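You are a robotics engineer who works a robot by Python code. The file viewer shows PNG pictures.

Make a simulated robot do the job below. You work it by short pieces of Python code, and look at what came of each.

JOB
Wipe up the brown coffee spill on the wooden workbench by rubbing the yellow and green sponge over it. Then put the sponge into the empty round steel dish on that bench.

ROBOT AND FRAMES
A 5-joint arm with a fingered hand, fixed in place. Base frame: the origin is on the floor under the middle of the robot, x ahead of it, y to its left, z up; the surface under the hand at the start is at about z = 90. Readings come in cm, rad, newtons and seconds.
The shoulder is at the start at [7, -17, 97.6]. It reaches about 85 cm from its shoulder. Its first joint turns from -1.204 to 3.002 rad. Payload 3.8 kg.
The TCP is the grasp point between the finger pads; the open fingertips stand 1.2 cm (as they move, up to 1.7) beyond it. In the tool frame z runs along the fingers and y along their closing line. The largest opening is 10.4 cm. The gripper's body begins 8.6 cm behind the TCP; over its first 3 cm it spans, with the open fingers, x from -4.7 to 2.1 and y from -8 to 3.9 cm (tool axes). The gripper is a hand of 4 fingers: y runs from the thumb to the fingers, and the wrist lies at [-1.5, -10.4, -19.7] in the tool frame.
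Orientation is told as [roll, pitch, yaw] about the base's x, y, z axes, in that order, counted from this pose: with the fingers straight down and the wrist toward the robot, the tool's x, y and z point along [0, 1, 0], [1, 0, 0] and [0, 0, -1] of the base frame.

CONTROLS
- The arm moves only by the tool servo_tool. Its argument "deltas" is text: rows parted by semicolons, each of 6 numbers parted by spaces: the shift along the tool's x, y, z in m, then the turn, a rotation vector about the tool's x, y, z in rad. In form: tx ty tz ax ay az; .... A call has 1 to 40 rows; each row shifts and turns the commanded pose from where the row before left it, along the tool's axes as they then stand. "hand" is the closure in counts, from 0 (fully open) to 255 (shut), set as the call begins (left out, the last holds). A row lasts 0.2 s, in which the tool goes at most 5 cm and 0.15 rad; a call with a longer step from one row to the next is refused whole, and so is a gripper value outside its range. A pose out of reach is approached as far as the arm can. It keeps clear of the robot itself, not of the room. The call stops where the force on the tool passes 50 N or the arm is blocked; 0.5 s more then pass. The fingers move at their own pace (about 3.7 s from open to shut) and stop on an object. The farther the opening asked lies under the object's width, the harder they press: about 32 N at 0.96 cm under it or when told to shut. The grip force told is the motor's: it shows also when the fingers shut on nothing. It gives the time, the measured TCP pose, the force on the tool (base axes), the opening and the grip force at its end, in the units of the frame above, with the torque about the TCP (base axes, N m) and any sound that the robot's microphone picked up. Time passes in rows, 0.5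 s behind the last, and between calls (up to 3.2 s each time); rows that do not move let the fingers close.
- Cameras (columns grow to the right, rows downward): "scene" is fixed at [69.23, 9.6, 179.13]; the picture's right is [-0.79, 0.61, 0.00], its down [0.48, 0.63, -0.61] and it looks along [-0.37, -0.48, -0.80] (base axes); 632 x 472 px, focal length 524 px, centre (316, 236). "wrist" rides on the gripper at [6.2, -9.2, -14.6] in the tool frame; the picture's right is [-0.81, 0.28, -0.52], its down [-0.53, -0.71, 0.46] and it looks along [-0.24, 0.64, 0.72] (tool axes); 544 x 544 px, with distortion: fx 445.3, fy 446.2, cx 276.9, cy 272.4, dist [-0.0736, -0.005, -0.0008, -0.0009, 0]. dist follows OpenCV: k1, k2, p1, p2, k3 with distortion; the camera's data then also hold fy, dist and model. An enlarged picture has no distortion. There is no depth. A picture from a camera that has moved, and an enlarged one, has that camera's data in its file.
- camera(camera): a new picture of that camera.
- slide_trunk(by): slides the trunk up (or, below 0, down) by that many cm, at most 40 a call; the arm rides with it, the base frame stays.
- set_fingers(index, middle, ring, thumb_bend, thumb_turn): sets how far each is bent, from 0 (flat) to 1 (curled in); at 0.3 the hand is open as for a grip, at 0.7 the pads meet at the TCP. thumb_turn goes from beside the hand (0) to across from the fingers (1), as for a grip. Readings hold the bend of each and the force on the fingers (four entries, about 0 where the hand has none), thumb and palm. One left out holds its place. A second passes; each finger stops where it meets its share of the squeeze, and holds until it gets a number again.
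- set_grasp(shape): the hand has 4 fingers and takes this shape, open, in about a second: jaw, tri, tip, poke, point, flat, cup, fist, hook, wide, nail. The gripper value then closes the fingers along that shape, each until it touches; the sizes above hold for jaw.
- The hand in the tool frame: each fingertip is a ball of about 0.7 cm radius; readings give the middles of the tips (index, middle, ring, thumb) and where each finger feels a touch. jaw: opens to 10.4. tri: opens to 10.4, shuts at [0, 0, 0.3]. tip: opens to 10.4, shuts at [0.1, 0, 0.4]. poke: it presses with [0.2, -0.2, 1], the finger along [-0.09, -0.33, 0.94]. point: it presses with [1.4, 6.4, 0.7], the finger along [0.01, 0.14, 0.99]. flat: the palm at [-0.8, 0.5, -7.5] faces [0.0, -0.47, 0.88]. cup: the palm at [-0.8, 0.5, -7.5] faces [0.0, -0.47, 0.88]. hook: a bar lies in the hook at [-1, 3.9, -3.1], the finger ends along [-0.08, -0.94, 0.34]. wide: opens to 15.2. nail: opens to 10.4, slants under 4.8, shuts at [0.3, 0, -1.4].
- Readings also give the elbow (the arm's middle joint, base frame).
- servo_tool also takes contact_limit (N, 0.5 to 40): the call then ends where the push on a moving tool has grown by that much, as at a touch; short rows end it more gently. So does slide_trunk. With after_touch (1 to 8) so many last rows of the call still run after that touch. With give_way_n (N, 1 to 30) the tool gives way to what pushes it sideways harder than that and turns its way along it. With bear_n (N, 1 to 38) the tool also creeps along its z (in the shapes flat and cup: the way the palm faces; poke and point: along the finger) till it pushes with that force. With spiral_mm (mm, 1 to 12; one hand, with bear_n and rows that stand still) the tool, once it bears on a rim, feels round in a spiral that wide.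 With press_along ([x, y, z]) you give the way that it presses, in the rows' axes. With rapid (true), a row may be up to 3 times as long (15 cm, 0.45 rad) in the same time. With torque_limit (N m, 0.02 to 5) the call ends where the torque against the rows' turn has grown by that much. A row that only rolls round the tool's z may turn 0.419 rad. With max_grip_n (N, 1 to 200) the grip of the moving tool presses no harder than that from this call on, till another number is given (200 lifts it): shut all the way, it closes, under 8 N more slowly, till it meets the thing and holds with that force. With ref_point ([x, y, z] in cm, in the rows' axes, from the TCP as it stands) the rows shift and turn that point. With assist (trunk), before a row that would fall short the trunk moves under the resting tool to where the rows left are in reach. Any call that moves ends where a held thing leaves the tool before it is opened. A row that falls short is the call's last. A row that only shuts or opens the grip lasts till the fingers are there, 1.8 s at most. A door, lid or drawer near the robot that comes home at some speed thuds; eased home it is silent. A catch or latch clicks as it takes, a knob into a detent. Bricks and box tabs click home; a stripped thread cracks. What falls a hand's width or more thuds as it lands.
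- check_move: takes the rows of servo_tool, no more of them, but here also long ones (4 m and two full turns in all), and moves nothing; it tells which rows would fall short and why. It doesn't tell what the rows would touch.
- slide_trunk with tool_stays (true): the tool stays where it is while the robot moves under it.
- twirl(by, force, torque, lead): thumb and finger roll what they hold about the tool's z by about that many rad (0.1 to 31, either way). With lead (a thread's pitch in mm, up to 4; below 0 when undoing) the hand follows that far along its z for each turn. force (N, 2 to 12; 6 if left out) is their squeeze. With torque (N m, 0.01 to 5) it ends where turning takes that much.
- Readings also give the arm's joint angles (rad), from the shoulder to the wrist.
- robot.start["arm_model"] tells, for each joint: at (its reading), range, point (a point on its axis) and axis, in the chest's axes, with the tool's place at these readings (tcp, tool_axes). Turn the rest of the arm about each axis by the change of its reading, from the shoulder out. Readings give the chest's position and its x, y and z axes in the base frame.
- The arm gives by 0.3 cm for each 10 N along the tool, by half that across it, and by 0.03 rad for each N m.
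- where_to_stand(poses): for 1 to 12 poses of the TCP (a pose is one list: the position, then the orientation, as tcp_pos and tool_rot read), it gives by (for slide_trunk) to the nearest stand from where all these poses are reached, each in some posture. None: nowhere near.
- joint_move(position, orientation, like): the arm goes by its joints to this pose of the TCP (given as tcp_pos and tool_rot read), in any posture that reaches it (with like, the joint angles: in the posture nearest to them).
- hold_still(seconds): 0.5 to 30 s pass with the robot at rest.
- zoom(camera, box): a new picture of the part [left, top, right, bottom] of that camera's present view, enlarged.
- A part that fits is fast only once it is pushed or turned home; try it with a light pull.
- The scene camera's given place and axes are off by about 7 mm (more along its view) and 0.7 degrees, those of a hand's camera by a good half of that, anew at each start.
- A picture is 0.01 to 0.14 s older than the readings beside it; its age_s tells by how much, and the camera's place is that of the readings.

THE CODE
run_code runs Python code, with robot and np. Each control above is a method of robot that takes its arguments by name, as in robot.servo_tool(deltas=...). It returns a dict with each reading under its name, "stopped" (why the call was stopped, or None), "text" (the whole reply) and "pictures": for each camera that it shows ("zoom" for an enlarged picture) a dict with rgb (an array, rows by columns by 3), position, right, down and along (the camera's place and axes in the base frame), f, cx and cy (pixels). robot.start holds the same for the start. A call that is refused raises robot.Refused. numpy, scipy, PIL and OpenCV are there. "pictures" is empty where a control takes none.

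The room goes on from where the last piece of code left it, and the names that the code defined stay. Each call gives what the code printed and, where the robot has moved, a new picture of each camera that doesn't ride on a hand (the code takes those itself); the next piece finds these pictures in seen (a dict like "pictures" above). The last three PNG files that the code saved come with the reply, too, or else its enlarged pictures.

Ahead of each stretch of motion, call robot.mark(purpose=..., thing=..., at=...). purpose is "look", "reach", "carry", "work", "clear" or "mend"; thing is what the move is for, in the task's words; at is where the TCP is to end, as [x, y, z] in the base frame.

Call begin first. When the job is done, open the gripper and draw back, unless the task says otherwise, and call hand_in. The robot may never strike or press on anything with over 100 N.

Request:
begin()

```text
The code runs in /workdir/runs/start0.
clock: 0.0
tcp_pos: [59.42, -7.07, 123.14]
tool_rot: [-0.001, 0.0, 0.0]
force: [0.2, 0.5, 0.1]
moment: [-0.05, -0.01, 0.04]
finger_gap: 10.36
grasp_force: 0.0
shape: jaw
bend: [0.3, 0.3, 0.3, 0.3, 0.97]
finger forces: [0.0, 0.0, 0.0, 0.1, 0.0, 0.1]
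fingertips: [[0.56, 5.82, 0.35], [-1.14, 5.88, 0.41], [-2.83, 5.91, 0.01], [-0.03, -5.93, 0.19]]
joint angles: [2.217, -0.136, 0.0, 0.387, 0.0, -1.958, 0.136]
elbow: [31.96, -12.41, 120.13]
trunk travel left (down, up): [-42.9, 51.1]
chest position: [-0.07, -0.1, 97.53]
chest axes: [[1.0, 0.0, -0.0001], [0.0, 1.0, 0.0001], [0.0001, -0.0001, 1.0]]
at 0 s; pictures: scene
```

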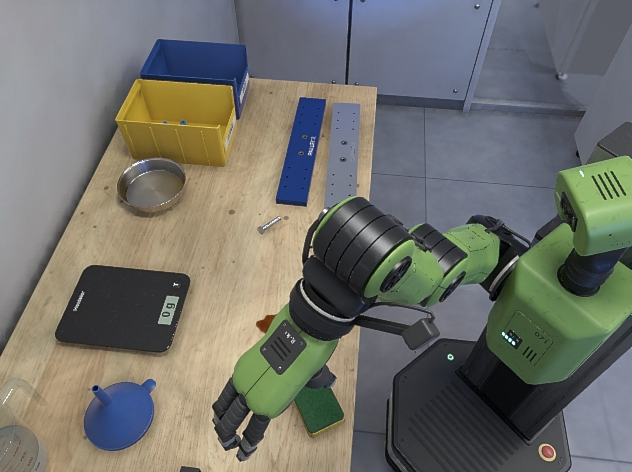

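```python
from PIL import Image
print(robot.start.keys())
print(robot.start['arm_model'])
s=robot.start['pictures']['scene']
print({k:v for k,v in s.items() if k!='rgb'})
w=robot.camera(camera='wrist')
print(w['text'])
w0=w['pictures']['wrist']
print({k:v for k,v in w0.items() if k!='rgb'})
Image.fromarray(w0['rgb']).resize((1088,1088),Image.LANCZOS).save('w0.png')
Image.fromarray(s['rgb']).resize((1264,944),Image.LANCZOS).save('s0.png')
z=robot.zoom(camera='scene',box=[220,290,400,470])
Image.fromarray(z['pictures']['zoom']['rgb']).save('z0.png')
z0=z['pictures']['zoom']
print({k:v for k,v in z0.items() if k!='rgb'}, z0['rgb'].shape)
```

```text
dict_keys(['stopped', 'text', 'clock', 'tcp_pos', 'tool_rot', 'force', 'moment', 'finger_gap', 'grasp_force', 'shape', 'bend', 'finger forces', 'fingertips', 'joint angles', 'elbow', 'trunk travel left (down, up)', 'chest position', 'chest axes', 'pictures', 'arm_model'])
{'at': [2.2157, -0.13666, 0.0, 0.38816, 0.0, -1.95808, 0.13648], 'range': [[-1.15192, 2.96706], [-0.40143, 2.56563], [0.0, 0.0], [0.03491, 2.51327], [0.0, 0.0], [-2.00713, 2.00713], [-3.00197, 3.00197]], 'point': [[6.99, -10.03, 0.01], [6.99, -16.95, 0.01], [15.06, -15.56, 6.07], [32.09, -12.32, 22.6], [39.21, -11.03, 28.82], [48.95, -8.59, 45.27], [52.26, -8.59, 40.88]], 'axis': [[0.0, -1.0, 0.0001], [0.6012, -0.0001, -0.7991], [0.0, 0.0, 0.0], [0.1088, -0.9907, 0.082], [0.0, 0.0, 0.0], [0.1088, -0.9907, 0.082], [0.6018, 0.0, -0.7987]], 'slides': [False, False, False, False, False, False, False], 'tcp': [59.4, -7.09, 25.55], 'tool_axes': [[-0.0001, 1.0, 0.0], [1.0, 0.0001, 0.0], [0.0, 0.0, -1.0]]}
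{'position': array([ 69.23,   9.6 , 179.13]), 'right': array([-0.7929,  0.6094,  0.    ]), 'down': array([ 0.4848,  0.6308, -0.6059]), 'along': array([-0.3692, -0.4804, -0.7955]), 'f': 523.5, 'cx': 316.0, 'cy': 236.0, 'age_s': 0.074}
taken
{'position': array([ 50.25,  -0.79, 137.8 ]), 'right': array([ 0.2749, -0.8103,  0.5175]), 'down': array([-0.7139, -0.5326, -0.4547]), 'along': array([ 0.6441, -0.2444, -0.7249]), 'f': 445.3, 'cx': 276.9, 'cy': 272.4, 'fy': 446.2, 'dist': array([-0.0736, -0.005 , -0.0008, -0.0009,  0.    ]), 'model': 'radial', 'age_s': 0.1}
{'position': array([ 69.23,   9.6 , 179.13]), 'right': array([-0.7929,  0.6094,  0.    ]), 'down': array([ 0.4848,  0.6308, -0.6059]), 'along': array([-0.3692, -0.4804, -0.7955]), 'f': 1372.7, 'cx': 331.7, 'cy': -141.6, 'age_s': 0.074} (472, 632, 3)
at 0 s; pictures: w0.png, s0.png, z0.png
```

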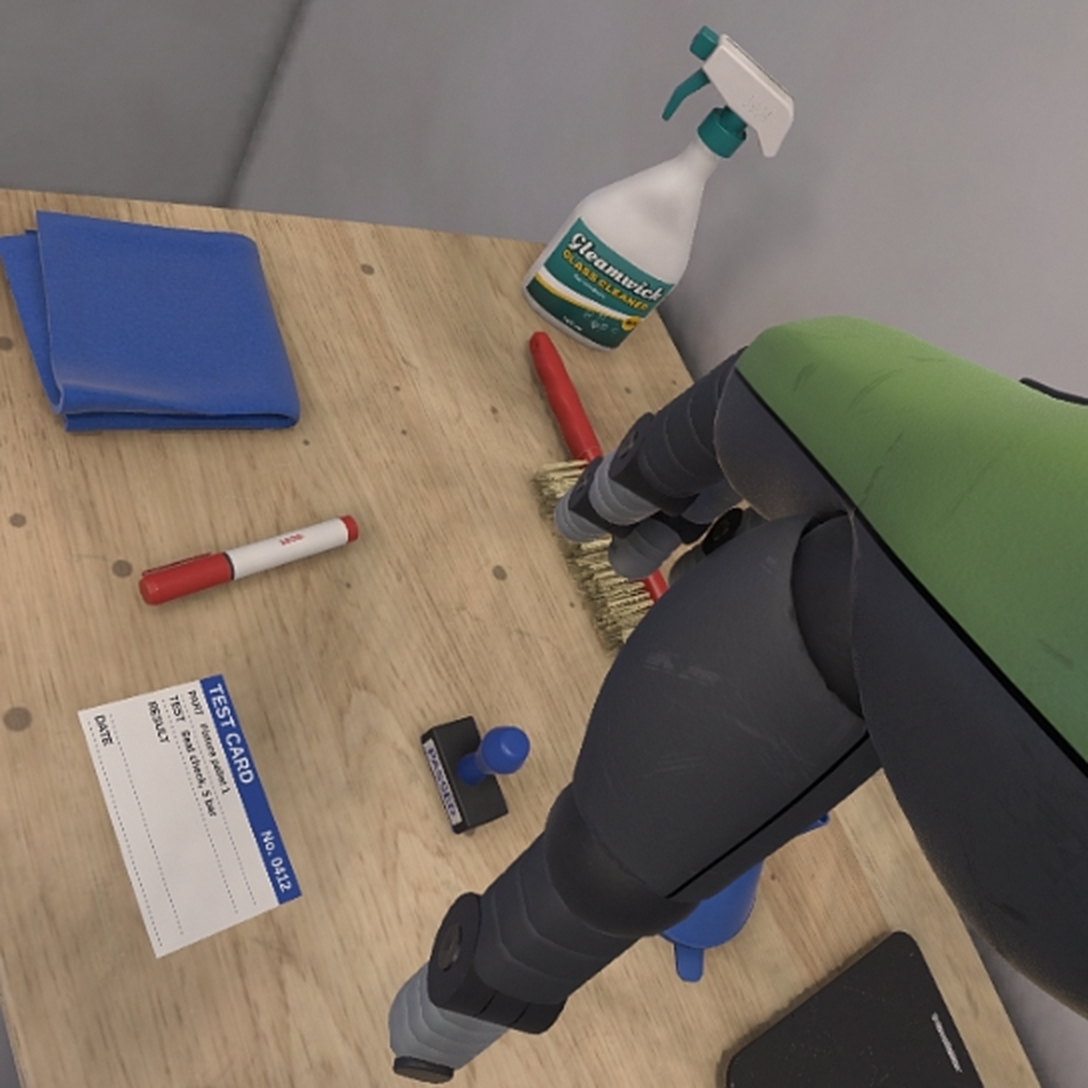

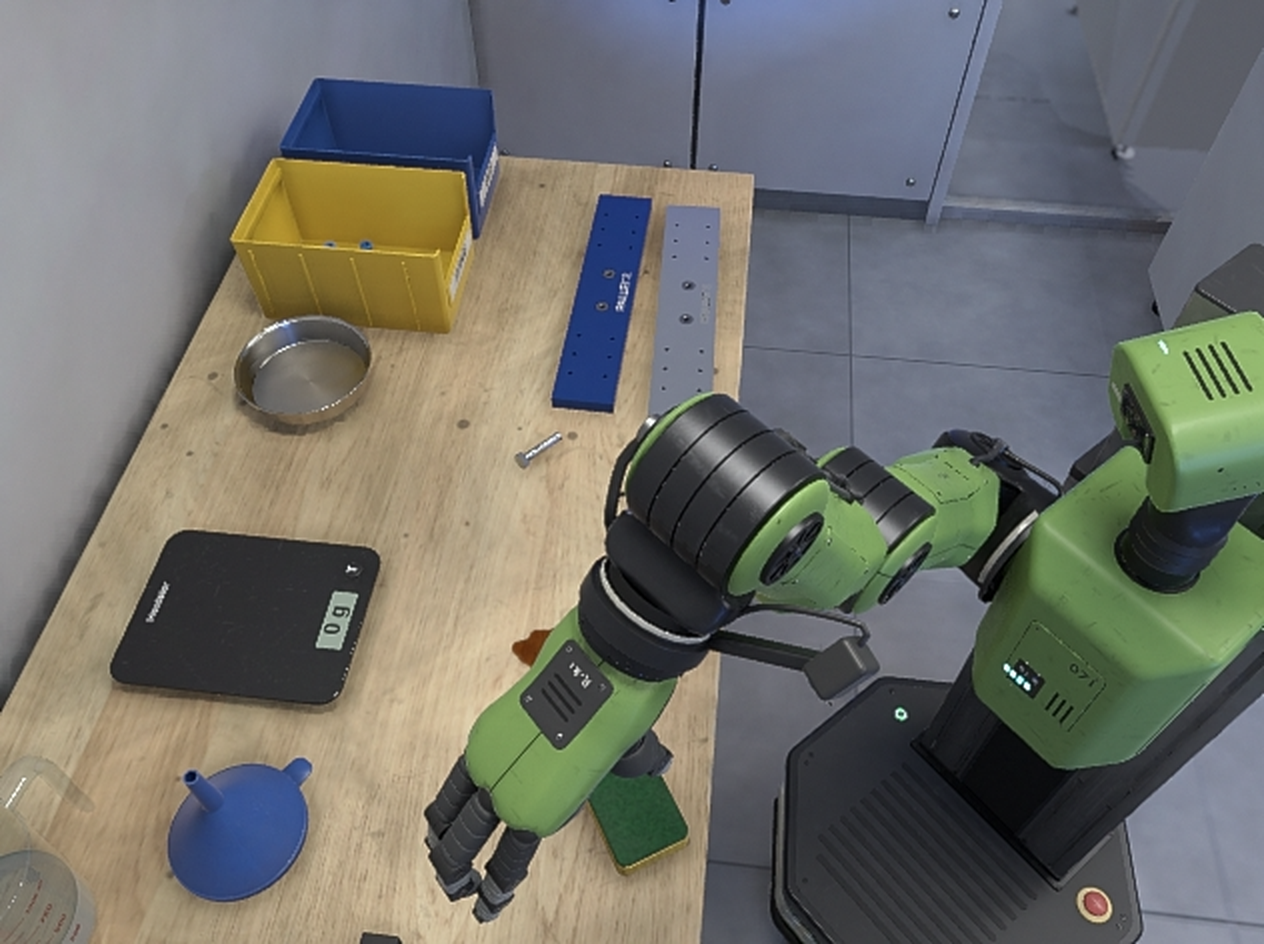

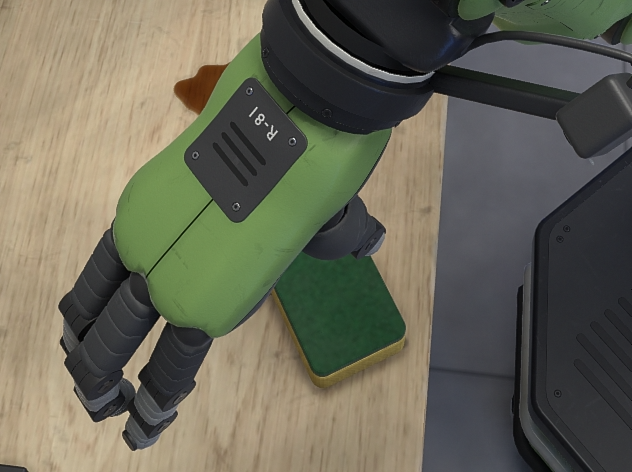

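```python
import cv2
from scipy.spatial.transform import Rotation as Rot
np.set_printoptions(precision=3,suppress=True,linewidth=150)
def ray(c,u,v):
    if 'dist' in c and c.get('dist') is not None:
        K=np.array([[c['f'],0,c['cx']],[0,c.get('fy',c['f']),c['cy']],[0,0,1]])
        x,y=cv2.undistortPoints(np.array([[[u,v]]],float),K,np.array(c['dist']))[0,0]
    else:
        x=(u-c['cx'])/c['f'];y=(v-c['cy'])/c['f']
    return np.array(c['right'])*x+np.array(c['down'])*y+np.array(c['along'])
def bp(c,u,v,z=90):
    d=ray(c,u,v);p=np.array(c['position']);return p+d*(z-p[2])/d[2]
def pj(c,P):
    d=np.array(P,float)-np.array(c['position'])
    q=np.array([d@c['right'],d@c['down'],d@c['along']])
    if 'dist' in c and c.get('dist') is not None:
        K=np.array([[c['f'],0,c['cx']],[0,c.get('fy',c['f']),c['cy']],[0,0,1]])
        return cv2.projectPoints(q[None],np.zeros(3),np.zeros(3),K,np.array(c['dist']))[0].ravel()
    return np.array([c['cx']+c['f']*q[0]/q[2],c['cy']+c['f']*q[1]/q[2]])
def zoom(cam,box,name,scale=2):
    z=robot.zoom(camera=cam,box=box)['pictures']['zoom']
    im=Image.fromarray(z['rgb']);im.resize((im.width*scale,im.height*scale),Image.LANCZOS).save(name)
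    return z
zs=zoom('scene',[275,375,365,443],'zs.png')
zd=zoom('scene',[105,148,200,220],'zd.png')
zp=zoom('scene',[230,295,310,355],'zp.png')
for n,(u,v) in dict(e1=(377,87),e2=(370,195),e3=(352,470),b1=(0,355),b2=(117,132),spill=(257,324),dish=(153,195),bolt=(270,225),sc1=(190,276),sc2=(165,353),funnel=(118,415),stamp=(190,468)).items():
    print(n,bp(s,u,v))
```

```text
e1 [-16.542 -74.649  90.   ]
e2 [ 10.97  -46.036  90.   ]
e3 [51.926 -3.484 90.   ]
b1 [ 90.205 -57.719  90.   ]
b2 [  47.565 -100.949   90.   ]
spill [ 49.529 -34.406  90.   ]
dish [ 50.132 -76.135  90.   ]
bolt [ 33.964 -52.707  90.   ]
sc1 [ 54.267 -51.692  90.   ]
sc2 [ 66.153 -39.727  90.   ]
funnel [ 77.805 -34.419  90.   ]
stamp [ 72.287 -19.511  90.   ]
at 0 s; pictures: zs.png, zd.png, zp.png
```

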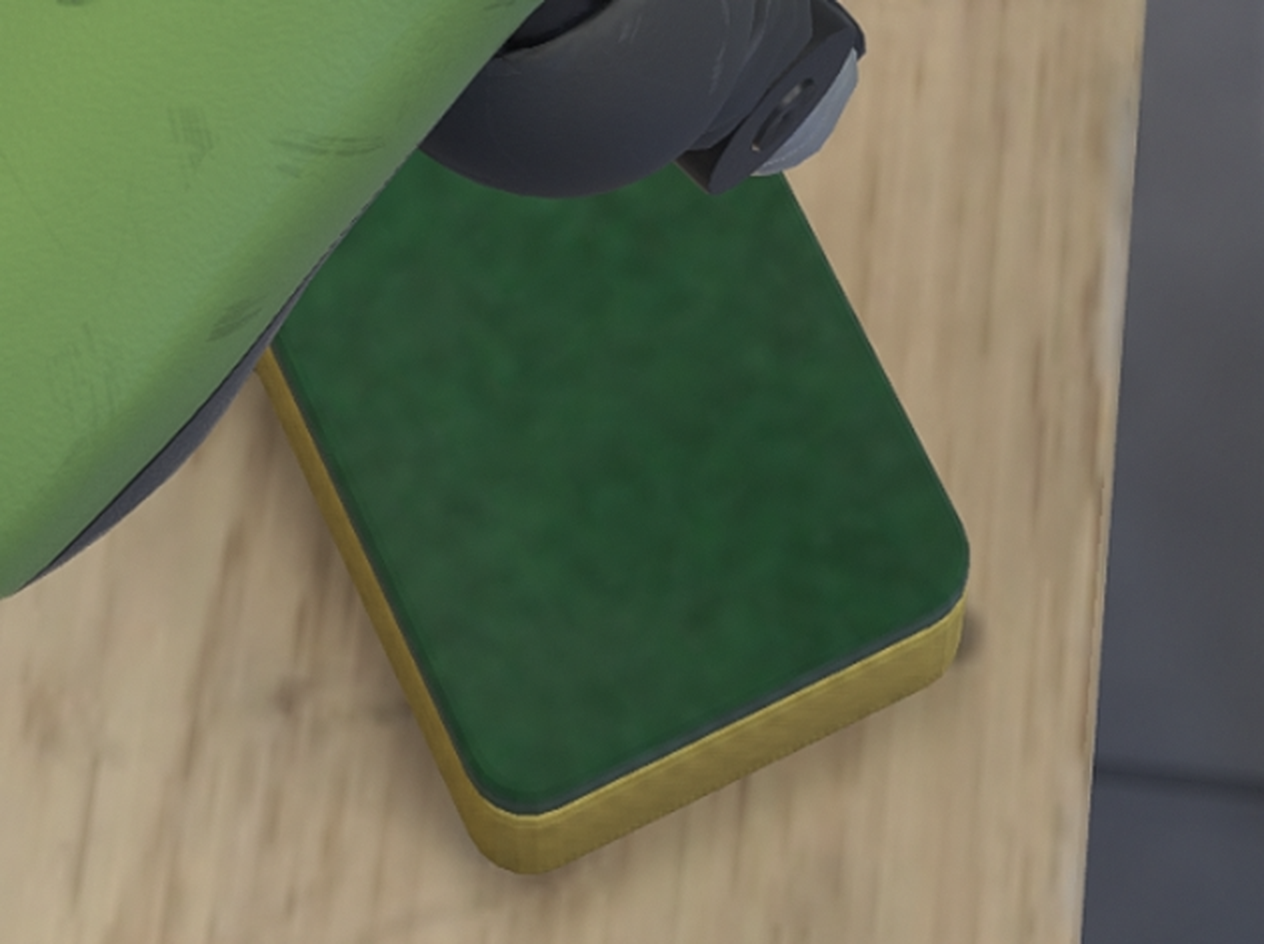

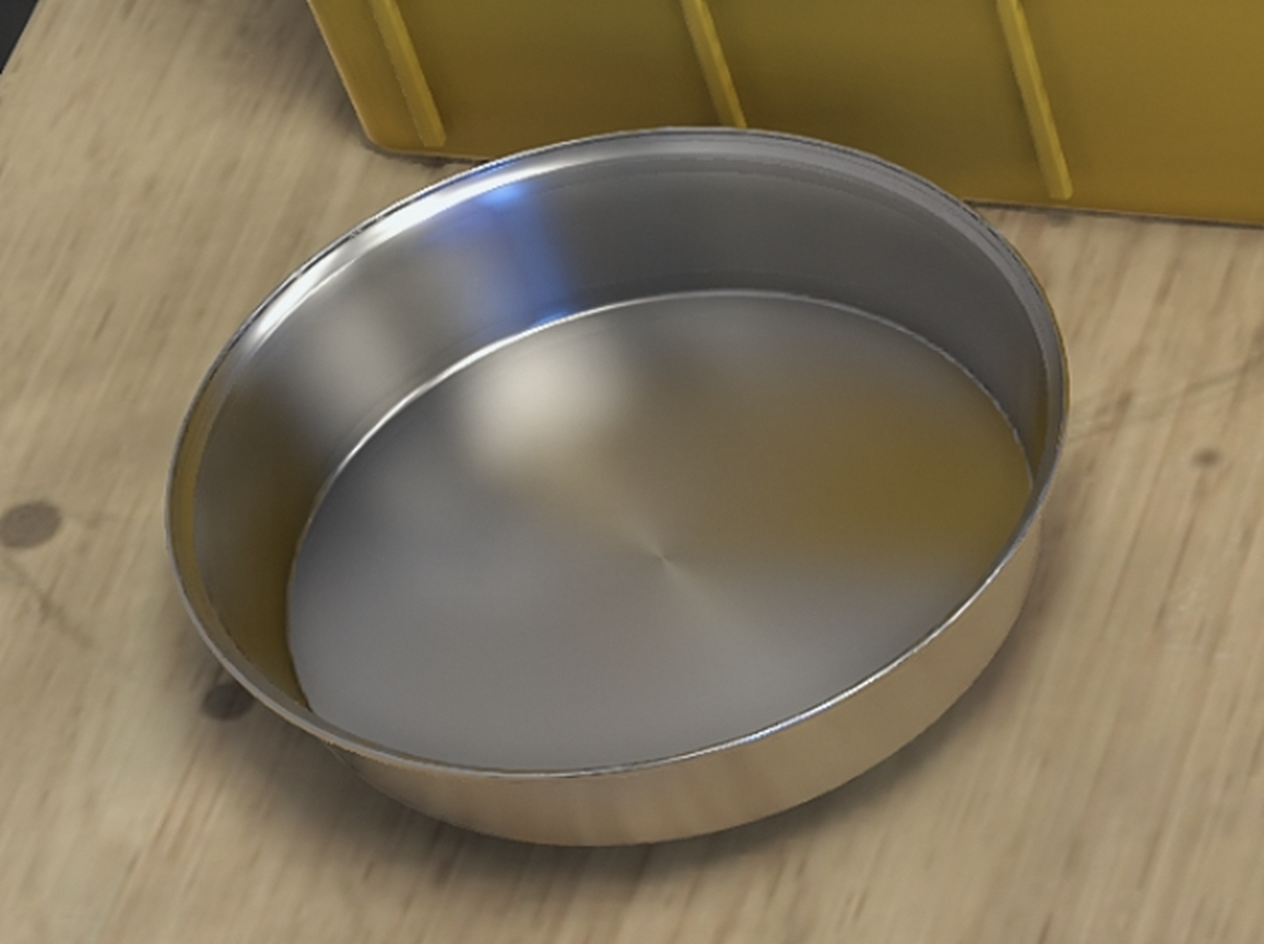

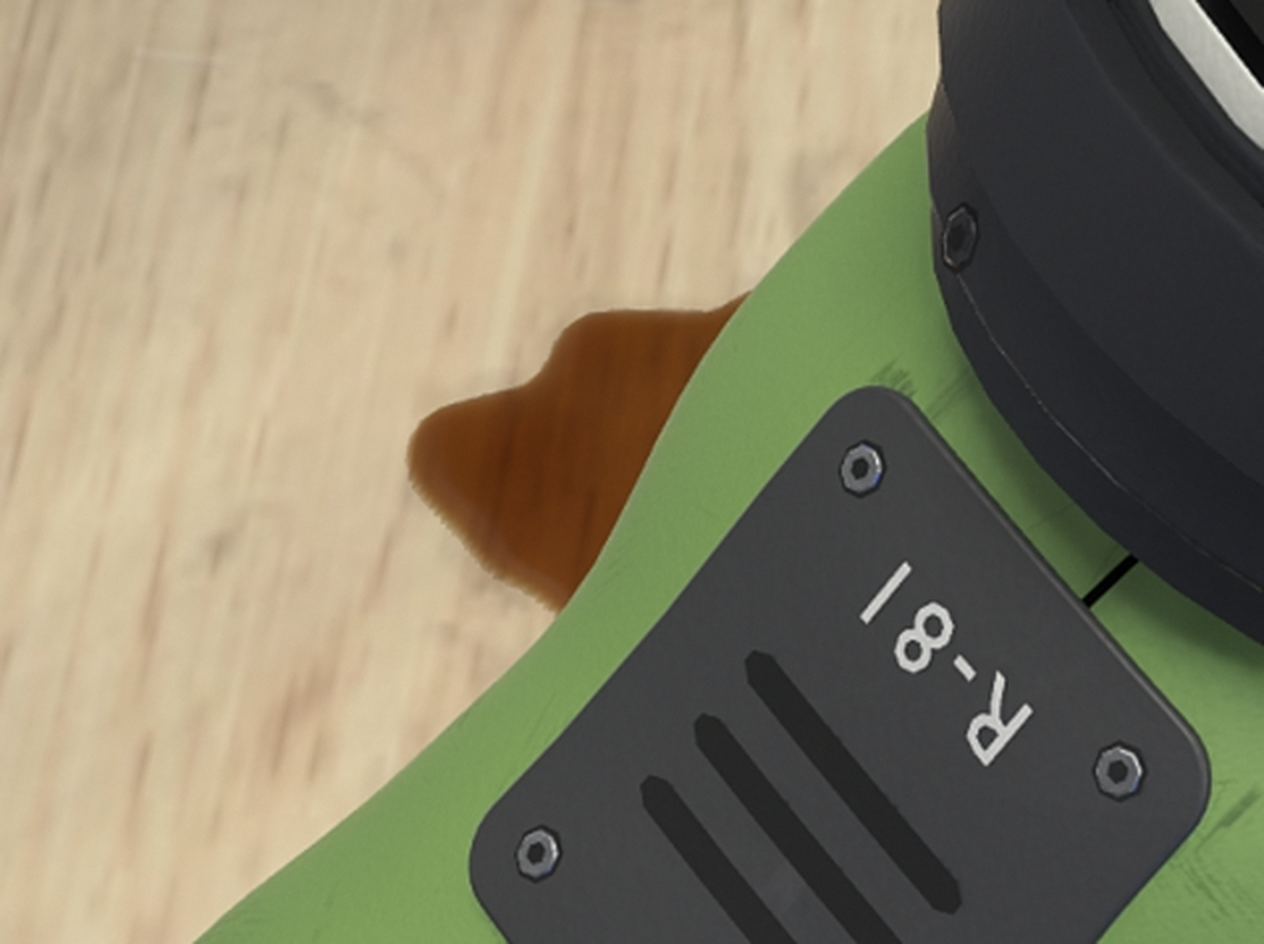

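```python
from scipy.optimize import least_squares
def B(c,u,v,z): return bp(c,(u+0.5)/2-0.5,(v+0.5)/2-0.5,z)
for z in (92.5,93,93.5):
    print('z',z)
    L1,L2=B(zs,280,338,z),B(zs,472,765,z)
    R1,R2=B(zs,785,178,z),B(zs,962,520,z)
    F1,F2=B(zs,560,796,z),B(zs,940,603,z)
    print(L1,L2,R1,R2,F1,F2)
    for a,b in((L1,L2),(R1,R2),(F1,F2)): print(np.degrees(np.arctan2(*(b-a)[[1,0]])))
    d=(L2-L1)/np.linalg.norm(L2-L1);n=np.array([d[1],-d[0],0]);print('w',(L1-R1)@n,(L2-R2)@n)
print('bottom',B(zs,565,866,90),B(zs,935,682,90),B(zs,256,370,90),B(zs,470,835,90))
# dish
rim=[(166,520),(230,345),(400,203),(690,127),(900,170),(1020,255),(1069,400),(1030,530),(900,662),(750,740),(560,778),(380,760),(230,675)]
for z in (92.5,93,93.5,94,94.5):
    P=np.array([B(zd,u,v,z)[:2] for u,v in rim])
    r=least_squares(lambda x:np.linalg.norm(P-x[:2],axis=1)-x[2],[50,-75,7]);print(z,r.x,np.abs(r.fun).max())
print('centre',B(zd,665,560,90.2))
flo=[(290,600),(330,480),(450,370),(600,308),(740,291),(900,325),(1000,405),(1030,480),(305,700)]
P=np.array([B(zd,u,v,90.2)[:2] for u,v in flo])
r=least_squares(lambda x:np.linalg.norm(P-x[:2],axis=1)-x[2],[50,-75,7]);print(r.x,np.abs(r.fun).max())

am=robot.start['arm_model']
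A0=np.array(am['at']);AP=np.array(am['point']);AX=np.array(am['axis']);RG=np.array(am['range'])
J=[0,1,3,5,6]
R0=np.array([[0,1,0],[1,0,0],[0,0,-1.]]).T
CH=np.array(robot.start['chest position'])
def fk(q,tr=0,pts=False):
    R=np.eye(3);t=np.zeros(3);out=[]
    for k,j in enumerate(J):
        out.append(R@AP[j]+t+CH+[0,0,tr])
        Rj=Rot.from_rotvec(AX[j]/np.linalg.norm(AX[j])*(q[k]-A0[j])).as_matrix()
        t=t+R@(AP[j]-Rj@AP[j]);R=R@Rj
    p=R@np.array(am['tcp'])+t+CH+[0,0,tr];Rt=R@np.array(am['tool_axes']).T
    return (p,Rt,np.array(out)) if pts else (p,Rt)
def rpy2R(r): return Rot.from_euler('xyz',r).as_matrix()@R0
def R2rpy(R): return Rot.from_matrix(R@R0.T).as_euler('xyz')
print(fk(A0[J],0,True))
# stereo check
def tri(c1,p1,c2,p2):
    a=ray(c1,*p1);b=ray(c2,*p2);o1=np.array(c1['position']);o2=np.array(c2['position'])
    t=np.linalg.lstsq(np.c_[a,-b],o2-o1,rcond=None)[0]
    return o1+a*t[0],o2+b*t[1]
print(tri(s,(56,340),w0,(452,466)))
print(tri(s,(153,381),w0,(345,489)))
```

```text
z 92.5
[ 52.902 -17.547  92.5  ] [ 54.111 -12.084  92.5  ] [ 46.81  -15.381  92.5  ] [ 47.753 -10.81   92.5  ] [ 53.512 -11.177  92.5  ] [ 48.584 -10.208  92.5  ]
77.5104207044557
78.3433426279511
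168.88021038190683
w 6.415470235189382 6.483320006660506
z 93
[ 52.996 -17.39   93.   ] [ 54.199 -11.959  93.   ] [ 46.94  -15.237  93.   ] [ 47.877 -10.692  93.   ] [ 53.602 -11.057  93.   ] [ 48.703 -10.094  93.   ]
77.51042070445568
78.34334262795113
168.8802103819068
w 6.378442241219683 6.445900406021811
z 93.5
[ 53.09  -17.233  93.5  ] [ 54.286 -11.834  93.5  ] [ 47.069 -15.092  93.5  ] [ 48.001 -10.574  93.5  ] [ 53.693 -10.937  93.5  ] [48.822 -9.979 93.5  ]
77.5104207044557
78.3433426279511
168.88021038190686
w 6.341414247249989 6.40848080538311
bottom [ 53.507 -11.092  90.   ] [ 48.638 -10.081  90.   ] [ 52.905 -18.185  90.   ] [ 54.188 -12.07   90.   ]
92.5 [ 49.073 -77.599   7.636] 0.053828914621455226
93 [ 49.189 -77.095   7.592] 0.05351823173875214
93.5 [ 49.305 -76.592   7.548] 0.05320754886715395
94 [ 49.422 -76.089   7.503] 0.05289686135503224
94.5 [ 49.538 -75.585   7.459] 0.05258618063611831
centre [ 49.208 -76.868  90.2  ]
[ 49.19  -76.995   6.412] 0.054096448236146344
(array([ 59.33,  -7.19, 123.08]), array([[-0.,  1.,  0.],
       [ 1.,  0.,  0.],
       [ 0.,  0., -1.]]), array([[  6.92, -10.13,  97.54],
       [  6.92, -17.05,  97.54],
       [ 32.02, -12.42, 120.13],
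       [ 48.88,  -8.69, 142.8 ],
       [ 52.19,  -8.69, 138.41]]))
(array([ 81.356, -56.362,  87.282]), array([ 80.613, -57.221,  87.801]))
(array([ 70.392, -38.542,  85.52 ]), array([ 70.197, -38.876,  85.689]))
at 0 s; pictures: none, as the robot has not moved
```

```python
za=zoom('scene',[40,310,256,472],'za.png')
zb=zoom('wrist',[300,370,544,544],'zb.png')
zc=zoom('wrist',[180,330,300,450],'zc.png')
```

```text
at 0 s; pictures: za.png, zb.png, zc.png
```

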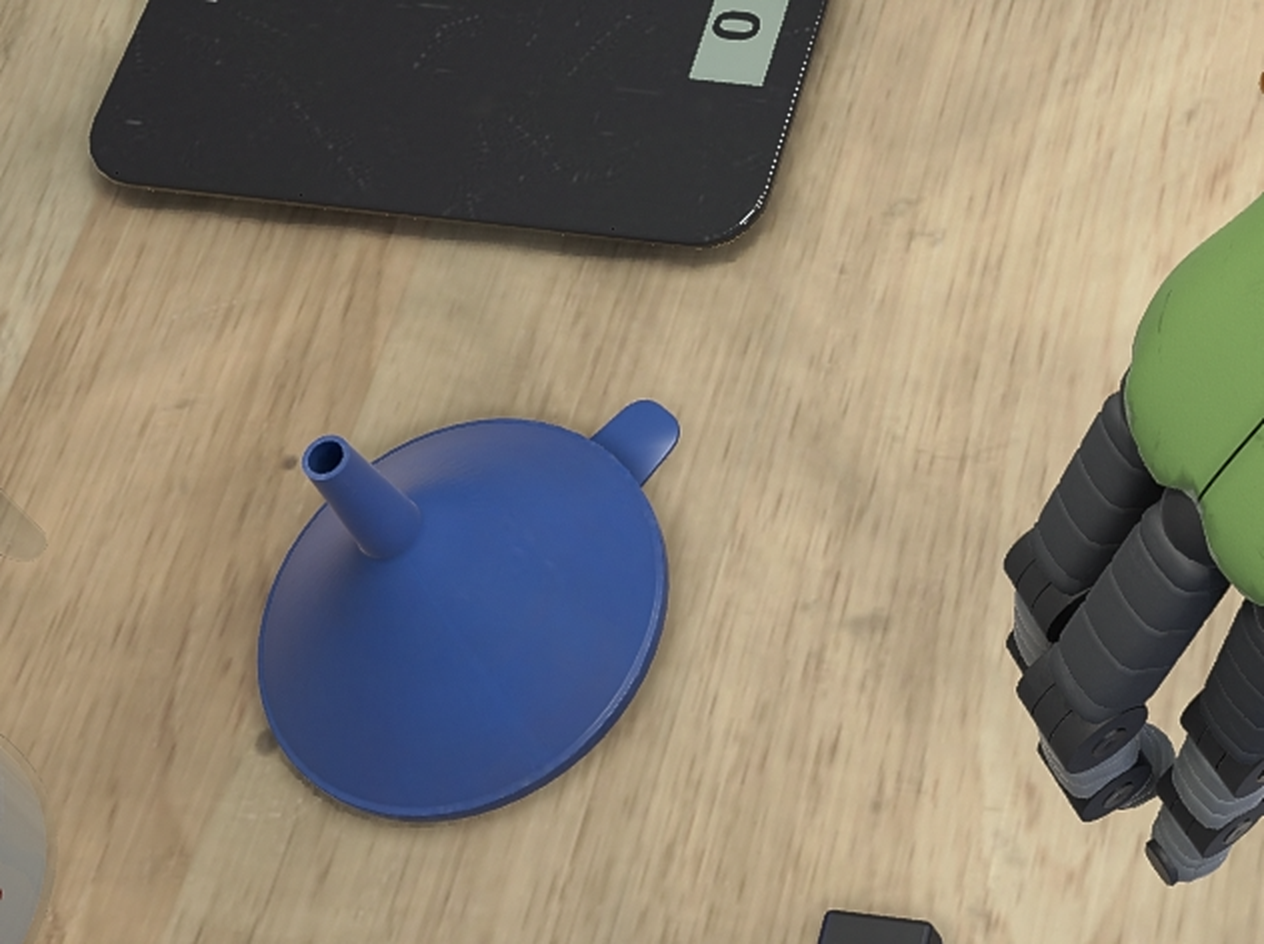

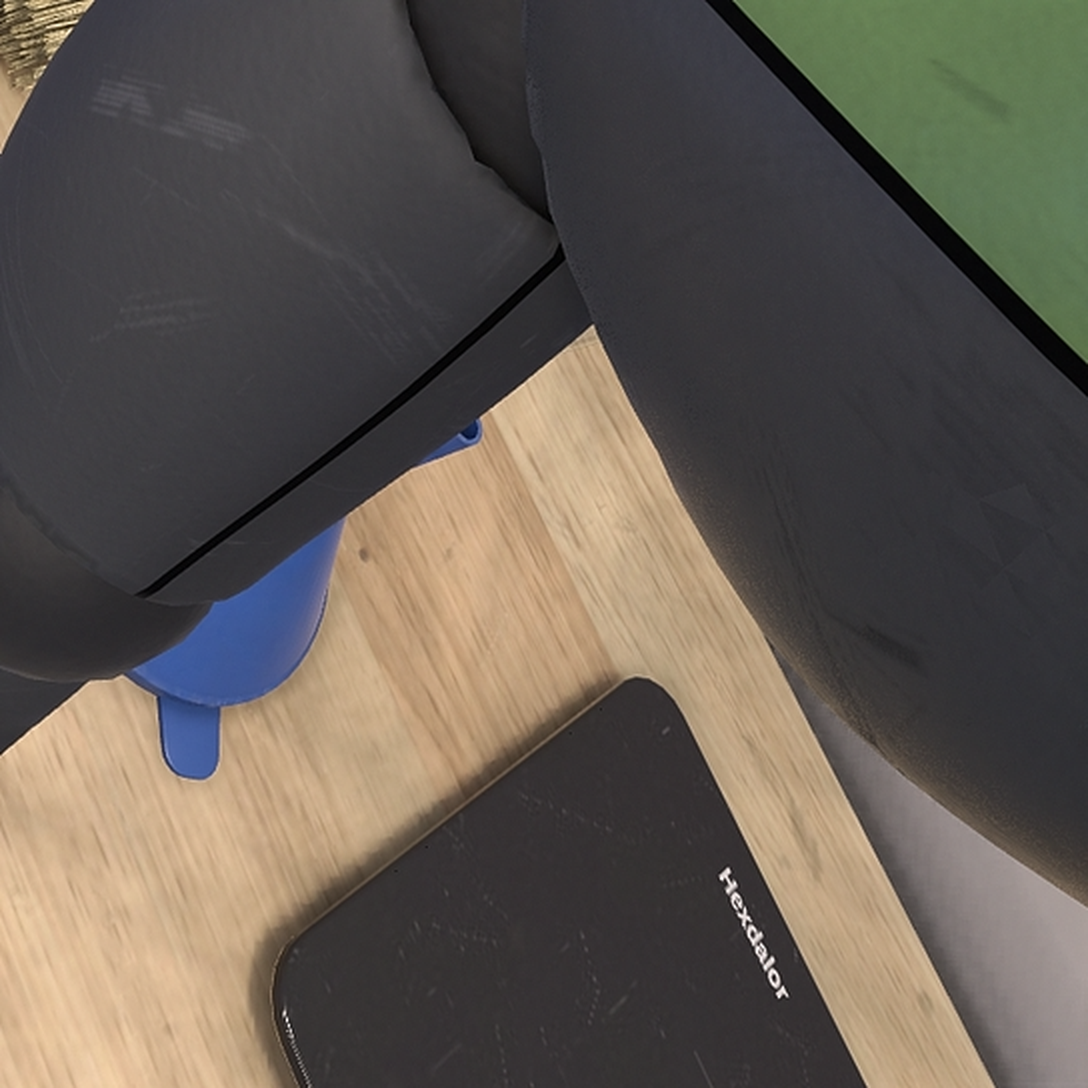

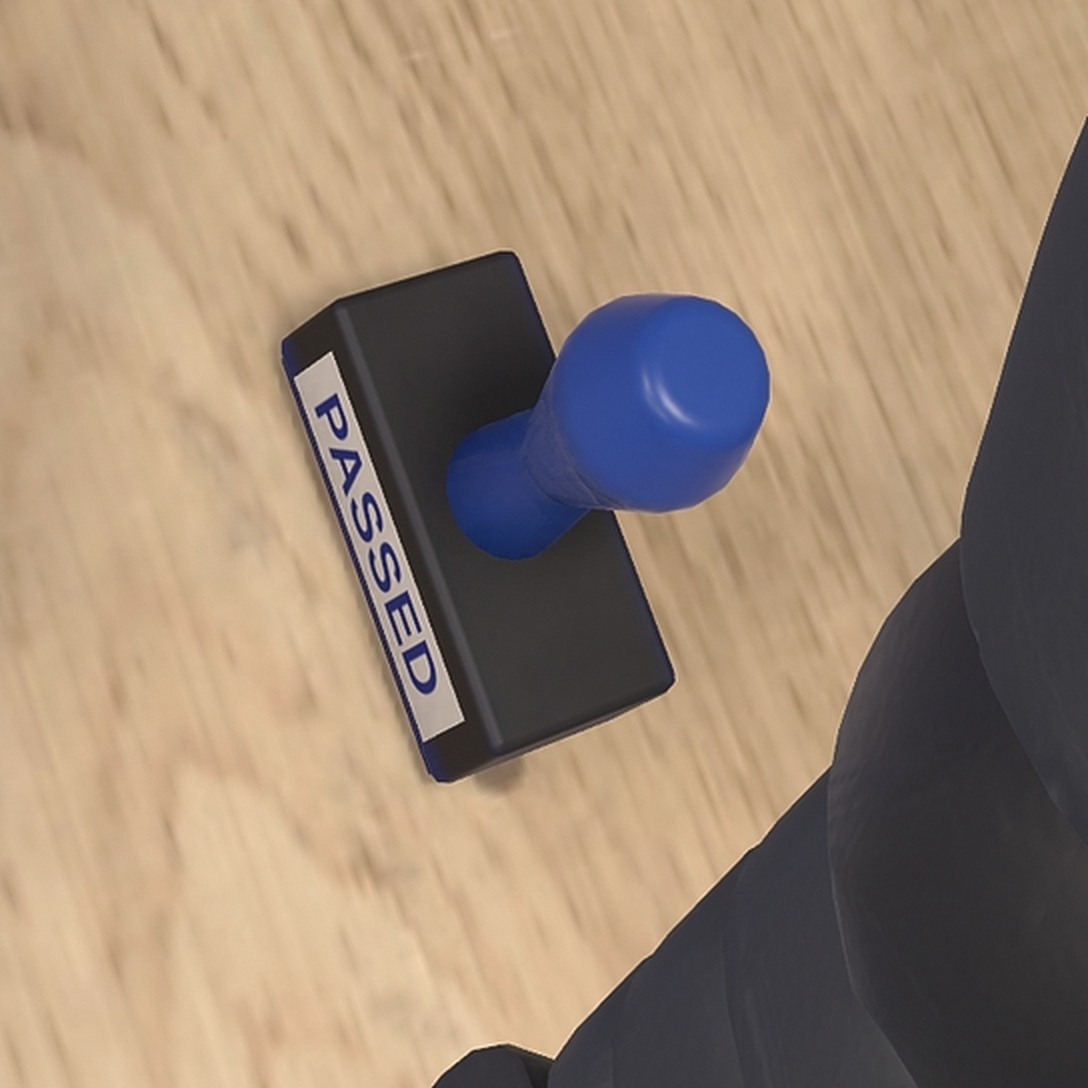

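```python
h=lambda p:((p[0]+.5)/2-.5,(p[1]+.5)/2-.5)
M=[('knot',za,(289,463),zb,(363,554)),('tab',za,(664,408),zb,(194,778)),('spout',za,(325,457),zb,(468,431)),('scr',za,(134,122),zb,(665,731)),('st1',za,(828,913),zc,(673,683)),('st2',za,(930,923),zc,(497,750))]
for n,c1,p1,c2,p2 in M:
    a,b=tri(c1,h(p1),c2,h(p2));print(n,a,b,np.linalg.norm(a-b))
st=robot.start
T=np.array(st['tcp_pos']);Rt=rpy2R(st['tool_rot'])
for f in st['fingertips']:
    P=T+Rt@f;print(P,pj(za,P)*2,pj(zs,P)*2,pj(w0,P)*2)
def ik(p,R,q0=None,tr=None,wr=30):
    q0=np.array([1.6,0,1.2,-1.9,0]) if q0 is None else q0
    lo=RG[J,0];hi=RG[J,1]
    def f(x):
        pp,RR=fk(x[:5],x[5] if tr is None else tr)
        return np.r_[pp-p,wr*Rot.from_matrix(RR@R.T).as_rotvec(),1e-4*x[5]]
    r=least_squares(f,np.r_[np.clip(q0,lo+1e-3,hi-1e-3),0],bounds=(np.r_[lo,-42],np.r_[hi,51]))
    return r.x,r.fun
for name,p in (('sponge',[50.5,-15,91.5]),('spill',[46,-30,91.5]),('dish',[49,-77,92])):
    for yaw in (10,0,-12,-20,-30,-45,-55,-65):
        x,f=ik(np.array(p),rpy2R([0,0,np.radians(yaw)]))
        print(name,yaw,x,'err',np.linalg.norm(f[:3]).round(2),np.degrees(f[3:6]/30).round(1),'elbow',fk(x[:5],x[5],True)[2][2].round(1))
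```

```text
knot [ 80.429 -44.165  85.677] [ 80.172 -44.601  85.897] 0.5517633242899624
tab [ 70.241 -38.724  85.443] [ 70.046 -39.055  85.611] 0.41943390048807466
spout [ 77.971 -35.95   99.205] [ 77.662 -36.468  99.466] 0.6578607872584474
scr [ 79.628 -57.359  87.464] [ 79.047 -58.006  87.872] 0.9609111272238011
st1 [ 73.337 -21.114  88.251] [ 73.346 -21.062  88.234] 0.055621462651298345
st2 [ 71.198 -19.099  88.384] [ 71.224 -18.893  88.32 ] 0.21663200166416022
[ 65.24   -6.51  122.789] [1235.343  813.09 ] [-318.556 1034.766] [593.902 511.062]
[ 65.3    -8.21  122.731] [1180.862  737.986] [-448.35   855.841] [647.077 547.166]
[ 65.33   -9.9   123.133] [1126.549  656.48 ] [-577.746  661.664] [708.699 574.568]
[ 53.49  -7.1  122.95] [1731.043  396.183] [862.387  41.537] [ 452.012 1016.691]
sponge 10 [ 0.447 -0.053  2.2   -2.007 -0.155 19.584] err 1.13 [-2.6 -0.1 -1.6] elbow [ 24.2 -15.2  87.8]
sponge 0 [ 0.056 -0.008  1.492 -0.903 -0.004 51.   ] err 0.09 [ 0.3 -0.   0.2] elbow [ 11.8 -16.8 114.8]
sponge -12 [ 0.429  0.044  2.214 -2.007  0.184 19.797] err 1.77 [ 4.  -0.1  2.5] elbow [ 23.7 -18.6  87.7]
sponge -20 [ 0.416  0.078  2.21  -2.007  0.308 20.331] err 2.81 [ 6.4 -0.3  3.9] elbow [ 23.3 -19.7  88.1]
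sponge -30 [ 0.395  0.117  2.197 -2.007  0.465 21.34 ] err 4.06 [ 9.4 -0.6  5.5] elbow [ 22.6 -21.   88.9]
sponge -45 [ 0.357  0.166  2.158 -2.007  0.707 23.578] err 5.78 [14.  -1.3  7.2] elbow [ 21.4 -22.7  90.8]
sponge -55 [ 0.332  0.189  2.115 -2.007  0.872 25.559] err 6.75 [17.1 -1.9  7.7] elbow [ 20.6 -23.4  92.5]
sponge -65 [ 0.31   0.201  2.055 -2.007  1.042 27.929] err 7.51 [20.2 -2.6  7.6] elbow [ 19.9 -23.8  94.7]
spill 10 [  2.619   0.264   0.035  -2.007  -0.381 -39.222] err 0.57 [-0.1 -1.2 -0.2] elbow [ 20.7 -25.9  88.2]
spill 0 [  2.612   0.259   0.06   -2.007  -0.243 -39.775] err 0.97 [ 4.2 -1.8  3.4] elbow [ 20.9 -25.8  87.6]
spill -12 [  2.582   0.257   0.119  -2.007  -0.084 -40.279] err 1.97 [ 8.9 -3.9  7.6] elbow [ 21.9 -25.7  86.7]
spill -20 [  2.562   0.258   0.147  -2.007   0.021 -40.356] err 2.65 [12.1 -5.3 10.5] elbow [ 22.4 -25.7  86.3]
spill -30 [-0.032  0.368  1.99  -1.412  0.64  38.086] err 0.0 [-0. -0. -0.] elbow [  8.9 -29.3 103.9]
spill -45 [ 0.24   0.426  2.24  -2.007  0.778 23.887] err 0.58 [ 1.3 -0.3  0.7] elbow [ 17.2 -31.1  92.1]
spill -55 [ 0.215  0.448  2.198 -2.007  0.937 25.477] err 1.73 [ 3.9 -1.   2. ] elbow [ 16.4 -31.8  93.8]
spill -65 [ 0.193  0.458  2.144 -2.007  1.096 27.434] err 2.76 [ 6.4 -1.8  2.9] elbow [ 15.7 -32.1  95.7]
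dish 10 [ 2.149  1.004  0.035 -1.488 -1.161 -4.826] err 7.46 [-10.1  -0.2  -6.1] elbow [ 20.6 -45.7 105.2]
dish 0 [ 2.117  1.005  0.035 -1.409 -1.01  -4.151] err 6.17 [-8.1 -0.3 -5.1] elbow [ 21.  -45.7 105.4]
dish -12 [ 2.057  1.006  0.035 -1.314 -0.828 -2.583] err 4.6 [-5.8 -0.5 -3.7] elbow [ 21.6 -45.7 106.1]
dish -20 [ 2.003  1.007  0.035 -1.251 -0.702 -1.024] err 3.57 [-4.4 -0.5 -2.7] elbow [ 22.2 -45.8 106.8]
dish -30 [ 1.918  1.007  0.035 -1.172 -0.536  1.585] err 2.37 [-2.9 -0.5 -1.6] elbow [ 23.  -45.7 108.1]
dish -45 [ 1.744  0.999  0.035 -1.051 -0.252  7.195] err 0.88 [-1.  -0.4 -0.4] elbow [ 24.5 -45.6 110.8]
dish -55 [ 1.588  0.981  0.095 -1.024 -0.025 10.814] err 0.27 [-0.3 -0.2 -0.1] elbow [ 25.7 -45.3 111.6]
dish -65 [ 1.405  0.959  0.2   -1.04   0.226 14.443] err 0.08 [-0.1 -0.1  0. ] elbow [ 26.6 -44.8 111.7]
at 0 s; pictures: none, as the robot has not moved
```

```python
def ik5(p,zd_,tr,q0):
    lo=RG[J,0];hi=RG[J,1]
    def f(x):
        pp,RR=fk(x,tr)
        return np.r_[pp-p,30*(RR[:,2]-zd_)]
    r=least_squares(f,np.clip(q0,lo+1e-3,hi-1e-3),bounds=(lo,hi))
    return r.x,fk(r.x,tr)[1],np.linalg.norm(r.fun)
DOWN=np.array([0,0,-1.])
def rows(p0,Ra,poses):
    out=[]
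    for p,R in poses:
        d=Ra.T@(np.array(p)-p0)/100;a=Rot.from_matrix(Ra.T@R).as_rotvec()
        out.append(' '.join('%.5f'%v for v in np.r_[d,a]));p0=np.array(p);Ra=R
    return '; '.join(out)
def state(r): return np.array(r['tcp_pos']),rpy2R(r['tool_rot']),np.array(r['joint angles'])[J],r['chest position'][2]-CH[2]
def plan(r,pts,zs_=None,verbose=True,tr=None,q=None):
    p0,Ra,q_,tr_=state(r);tr=tr_ if tr is None else tr;q=q_ if q is None else q;poses=[]
    for i,p in enumerate(pts):
        q,R,e=ik5(np.array(p,float),DOWN if zs_ is None else zs_[i],tr,q);poses.append((np.array(p,float),R))
        if verbose: print(np.round(p,1),'rpy',np.degrees(R2rpy(R)).round(1),'q',q.round(2),'err %.2f'%e,'elbow',fk(q,tr,True)[2][2].round(0))
    return poses,q
def ease(n): t=np.arange(1,n+1)/n;return t*t*(3-2*t)
cur=robot.start
p0,Ra,q,tr=state(cur)
W1=np.array([68,-15.5,112.5])
poses,q1=plan(cur,[p0+(W1-p0)*t for t in ease(8)])
rw1=rows(p0,Ra,poses)
print(robot.check_move(deltas=rw1)['text'])
for t in range(0,30,4):
    q1,R,e=ik5(W1,DOWN,t,q1);print(t,q1,e,np.degrees(R2rpy(R)))
W2=np.array([49.5,-15.8,98])
_,q2=plan(cur,[W1+(W2-W1)*t for t in ease(8)]+[[49.5,-15.8,88]],tr=28,q=q1)
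for t in (24,28,32,36):
    print(t);plan(cur,[[x,y,z] for x,y,z in ((40,-26,88),(40,-38,88),(50,-38,88),(50,-26,88),(45,-31,93))],tr=t,q=q2)
print(robot.where_to_stand(poses=[[49.5,-15.5,98,0,0,0],[49.5,-15.5,88,0,0,0]])['text'])
print(robot.check_move(deltas=rows(p0,Ra,[(np.array([49.5,-15.5,98]),R0)]))['text'])
```

```text
[ 59.8  -7.4 122.7] rpy [0.  0.  0.1] q [ 2.2  -0.13  0.39 -1.95  0.13] err 0.00 elbow [ 32. -13. 120.]
[ 60.8  -8.4 121.5] rpy [ 0.  -0.   0.8] q [ 2.14 -0.12  0.47 -1.97  0.1 ] err 0.00 elbow [ 34. -13. 118.]
[ 62.1  -9.7 119.8] rpy [0.  0.  1.2] q [ 2.08 -0.09  0.54 -1.97  0.08] err 0.00 elbow [ 35. -14. 116.]
[ 63.7 -11.3 117.8] rpy [0.  0.  1.3] q [ 2.02 -0.07  0.59 -1.96  0.05] err 0.00 elbow [ 36. -15. 115.]
[ 65.3 -12.8 115.9] rpy [-0.  0.  1.] q [ 1.97 -0.04  0.61 -1.93  0.03] err 0.00 elbow [ 37. -16. 113.]
[ 66.7 -14.2 114.2] rpy [-0.   0.   0.6] q [ 1.93 -0.02  0.6  -1.89  0.01] err 0.00 elbow [ 38. -16. 112.]
[ 67.6 -15.1 113. ] rpy [0.  0.  0.2] q [ 1.91 -0.01  0.59 -1.86  0.  ] err 0.00 elbow [ 38. -17. 112.]
[ 68.  -15.5 112.5] rpy [0. 0. 0.] q [ 1.9  -0.    0.59 -1.85  0.  ] err 0.00 elbow [ 38. -17. 111.]
every row is in reach
fingertips at the last pose, as now bent (base frame): [[73.8, -14.9, 112.2], [73.9, -16.6, 112.1], [73.9, -18.3, 112.5], [62.1, -15.5, 112.3]]
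0 [ 1.904 -0.001  0.587 -1.846  0.   ] 2.132629261691962e-14 [0.    0.    0.016]
4 [ 1.728 -0.001  0.855 -1.936  0.   ] 1.476664092590047e-14 [0.    0.    0.027]
8 [ 1.59  -0.001  1.028 -1.972  0.   ] 3.2001973995609535e-14 [-0.     0.     0.036]
12 [ 1.468 -0.001  1.158 -1.98  -0.   ] 1.0833777290983018e-11 [-0.     0.     0.044]
16 [ 1.357 -0.001  1.258 -1.969 -0.   ] 2.1016692512129951e-13 [-0.     0.     0.051]
20 [ 1.252 -0.001  1.335 -1.941 -0.   ] 8.246069311660285e-14 [-0.     0.     0.057]
24 [ 1.153 -0.001  1.391 -1.898 -0.001] 4.19710656058226e-14 [ 0.    -0.     0.062]
28 [ 1.059 -0.001  1.429 -1.843 -0.001] 1.898800397442077e-13 [ 0.    -0.     0.066]
[ 67.2 -15.5 111.9] rpy [-0.  0.  0.] q [ 1.03 -0.    1.48 -1.86 -0.  ] err 0.00 elbow [ 38. -17. 111.]
[ 65.1 -15.5 110.2] rpy [ 0.  0. -0.] q [ 0.95 -0.    1.59 -1.9   0.  ] err 0.00 elbow [ 36. -17. 108.]
[ 62.1 -15.6 107.9] rpy [-0.  -0.  -0.1] q [ 0.84  0.    1.74 -1.94  0.  ] err 0.00 elbow [ 34. -17. 105.]
[ 58.8 -15.6 105.2] rpy [-0.  -0.  -0.2] q [ 0.72  0.    1.9  -1.97  0.  ] err 0.00 elbow [ 32. -17. 102.]
[ 55.4 -15.7 102.6] rpy [-0.  -0.  -0.4] q [ 0.59  0.    2.03 -1.98  0.01] err 0.00 elbow [ 28. -17.  99.]
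[ 52.4 -15.8 100.3] rpy [ 0.   0.  -0.5] q [ 0.48  0.01  2.14 -1.98  0.01] err 0.00 elbow [ 25. -17.  97.]
[ 50.3 -15.8  98.6] rpy [-0.   0.  -0.6] q [ 0.4   0.01  2.21 -1.96  0.01] err 0.00 elbow [ 23. -17.  95.]
[ 49.5 -15.8  98. ] rpy [-0.   0.  -0.7] q [ 0.37  0.01  2.23 -1.96  0.01] err 0.00 elbow [ 22. -17.  95.]
[ 49.5 -15.8  88. ] rpy [ 0.  -0.  -0.6] q [ 0.15  0.01  2.09 -1.6   0.01] err 0.00 elbow [ 15. -17.  92.]
24
[ 40 -26  88] rpy [  0.   -0.  -29.8] q [-0.02  0.36  2.44 -1.87  0.63] err 0.00 elbow [  9. -29.  90.]
[ 40 -38  88] rpy [ -0.1  -1.4 -67.2] q [ 0.03  0.63  2.22 -2.01  1.23] err 0.97 elbow [ 11. -37.  94.]
[ 50 -38  88] rpy [  0.    0.  -54.9] q [ 0.28  0.52  1.93 -1.82  0.91] err 0.00 elbow [ 18. -34.  94.]
[ 50 -26  88] rpy [  0.   -0.  -24.9] q [ 0.24  0.27  2.11 -1.76  0.45] err 0.00 elbow [ 17. -26.  90.]
[ 45 -31  93] rpy [ -0.1  -1.2 -42. ] q [ 0.23  0.45  2.28 -2.01  0.74] err 0.94 elbow [ 17. -32.  92.]
28
[ 40 -26  88] rpy [  0.    0.  -26.9] q [-0.12  0.36  2.36 -1.68  0.61] err 0.00 elbow [  6. -29.  94.]
[ 40 -38  88] rpy [  0.    0.  -67.3] q [-0.03  0.61  2.16 -1.9   1.27] err 0.00 elbow [  9. -37.  98.]
[ 50 -38  88] rpy [  0.   -0.  -51.8] q [ 0.21  0.5   1.87 -1.67  0.9 ] err 0.00 elbow [ 16. -33.  97.]
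[ 50 -26  88] rpy [  0.   -0.  -23.3] q [ 0.16  0.26  2.04 -1.61  0.44] err 0.00 elbow [ 15. -26.  94.]
[ 45 -31  93] rpy [ -0.   -0.  -42.2] q [ 0.15  0.44  2.23 -1.91  0.78] err 0.00 elbow [ 14. -32.  96.]
32
[ 40 -26  88] rpy [  0.   -0.  -23.8] q [-0.19  0.34  2.26 -1.5   0.58] err 0.00 elbow [  4. -28.  98.]
[ 40 -38  88] rpy [  0.   -0.  -59.8] q [-0.12  0.6   2.09 -1.69  1.21] err 0.00 elbow [  6. -36. 101.]
[ 50 -38  88] rpy [  0.   -0.  -48.1] q [ 0.15  0.48  1.8  -1.52  0.87] err 0.00 elbow [ 14. -33. 100.]
[ 50 -26  88] rpy [  0.   -0.  -21.5] q [ 0.11  0.25  1.96 -1.47  0.43] err 0.00 elbow [ 13. -26.  97.]
[ 45 -31  93] rpy [  0.   -0.  -39.2] q [ 0.06  0.43  2.17 -1.74  0.77] err 0.00 elbow [ 12. -31.  99.]
36
[ 40 -26  88] rpy [  0.   0. -21.] q [-0.24  0.32  2.16 -1.33  0.54] err 0.00 elbow [  2. -28. 102.]
[ 40 -38  88] rpy [  0.  -0. -52.] q [-0.19  0.59  2.01 -1.47  1.13] err 0.00 elbow [  4. -36. 105.]
[ 50 -38  88] rpy [  0.   -0.  -44.3] q [ 0.11  0.46  1.71 -1.36  0.83] err 0.00 elbow [ 13. -32. 104.]
[ 50 -26  88] rpy [  0.   -0.  -19.8] q [ 0.07  0.24  1.86 -1.32  0.4 ] err 0.00 elbow [ 12. -25. 101.]
[ 45 -31  93] rpy [  0.   -0.  -35.7] q [-0.01  0.42  2.09 -1.57  0.74] err 0.00 elbow [  9. -31. 102.]
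by: 30.0
would fall short: row 1 (row 1: joint 4 at its end (1 is at the shoulder); short by 27.8 cm and 0.0 rad; the last pose is in reach with the trunk moved by 30.0 cm; with assist the robot looks for a place from which the rows are in reach)
fingertips at the last pose, as now bent (base frame): [[55.3, -14.9, 97.7], [55.4, -16.6, 97.6], [55.4, -18.3, 98.0], [43.6, -15.5, 97.8]]
at 0 s; pictures: scene
```

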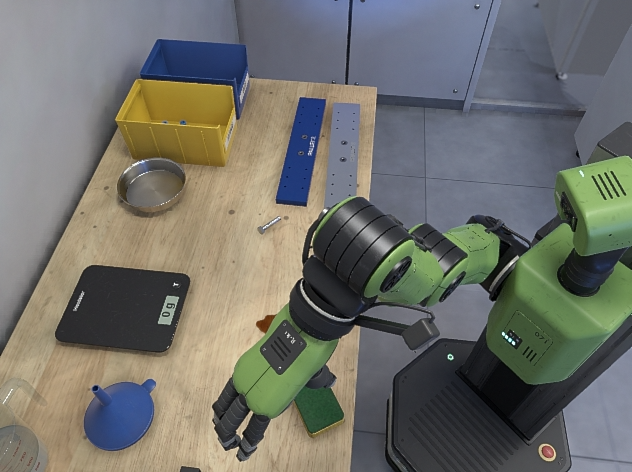

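```python
robot.mark(purpose='reach',thing='yellow and green sponge',at=[49.5,-15.8,88])
cur=robot.servo_tool(deltas=rw1,hand=0)
print(cur['text'])
if not cur['stopped']:
    cur=robot.slide_trunk(by=32,tool_stays=True)
    print(cur['text'])
w1=robot.camera(camera='wrist')['pictures']['wrist']
Image.fromarray(w1['rgb']).resize((1088,1088),Image.LANCZOS).save('w1.png')
zs1=zoom('scene',[265,365,375,447],'zs1.png')
```

```text
clock: 1.9
tcp_pos: [67.93, -15.48, 112.28]
tool_rot: [-0.002, 0.0, 0.002]
force: [0.0, -0.4, 0.7]
moment: [-0.02, 0.02, -0.02]
finger_gap: 10.36
grasp_force: 0.0
shape: jaw
bend: [0.3, 0.3, 0.3, 0.3, 0.97]
finger forces: [0.1, 0.0, 0.1, 0.0, 0.0, 0.0]
fingertips: [[0.56, 5.82, 0.35], [-1.14, 5.88, 0.41], [-2.83, 5.91, 0.01], [-0.03, -5.93, 0.19]]
joint angles: [1.888, 0.0, 0.0, 0.62, 0.0, -1.862, -0.003]
elbow: [38.46, -16.97, 110.99]
joints allow a turn about the tool's z of: [0.0, 0.0]
trunk travel left (down, up): [-42.9, 51.1]
chest position: [-0.07, -0.11, 97.53]
chest axes: [[1.0, 0.0, -0.0002], [0.0, 1.0, 0.0002], [0.0002, -0.0002, 1.0]]
clock: 4.7
tcp_pos: [67.91, -15.45, 112.3]
tool_rot: [-0.002, 0.0, 0.002]
force: [0.1, 0.4, -0.6]
moment: [-0.01, -0.03, 0.03]
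finger_gap: 10.36
grasp_force: 0.1
shape: jaw
bend: [0.3, 0.3, 0.3, 0.3, 0.97]
finger forces: [0.0, 0.0, 0.0, 0.0, 0.1, 0.0]
fingertips: [[0.56, 5.82, 0.35], [-1.14, 5.88, 0.41], [-2.83, 5.91, 0.01], [-0.03, -5.93, 0.19]]
joint angles: [1.84, 0.0, 0.0, 0.698, 0.0, -1.89, -0.003]
elbow: [38.82, -16.96, 110.55]
out of reach, approached as far as the arm can: row 1
trunk travel left (down, up): [-43.8, 50.2]
chest position: [-0.05, 0.06, 98.62]
chest axes: [[1.0, 0.0, -0.0001], [0.0, 1.0, 0.0001], [0.0001, -0.0001, 1.0]]
at 5 s; pictures: scene, w1.png, zs1.png
```

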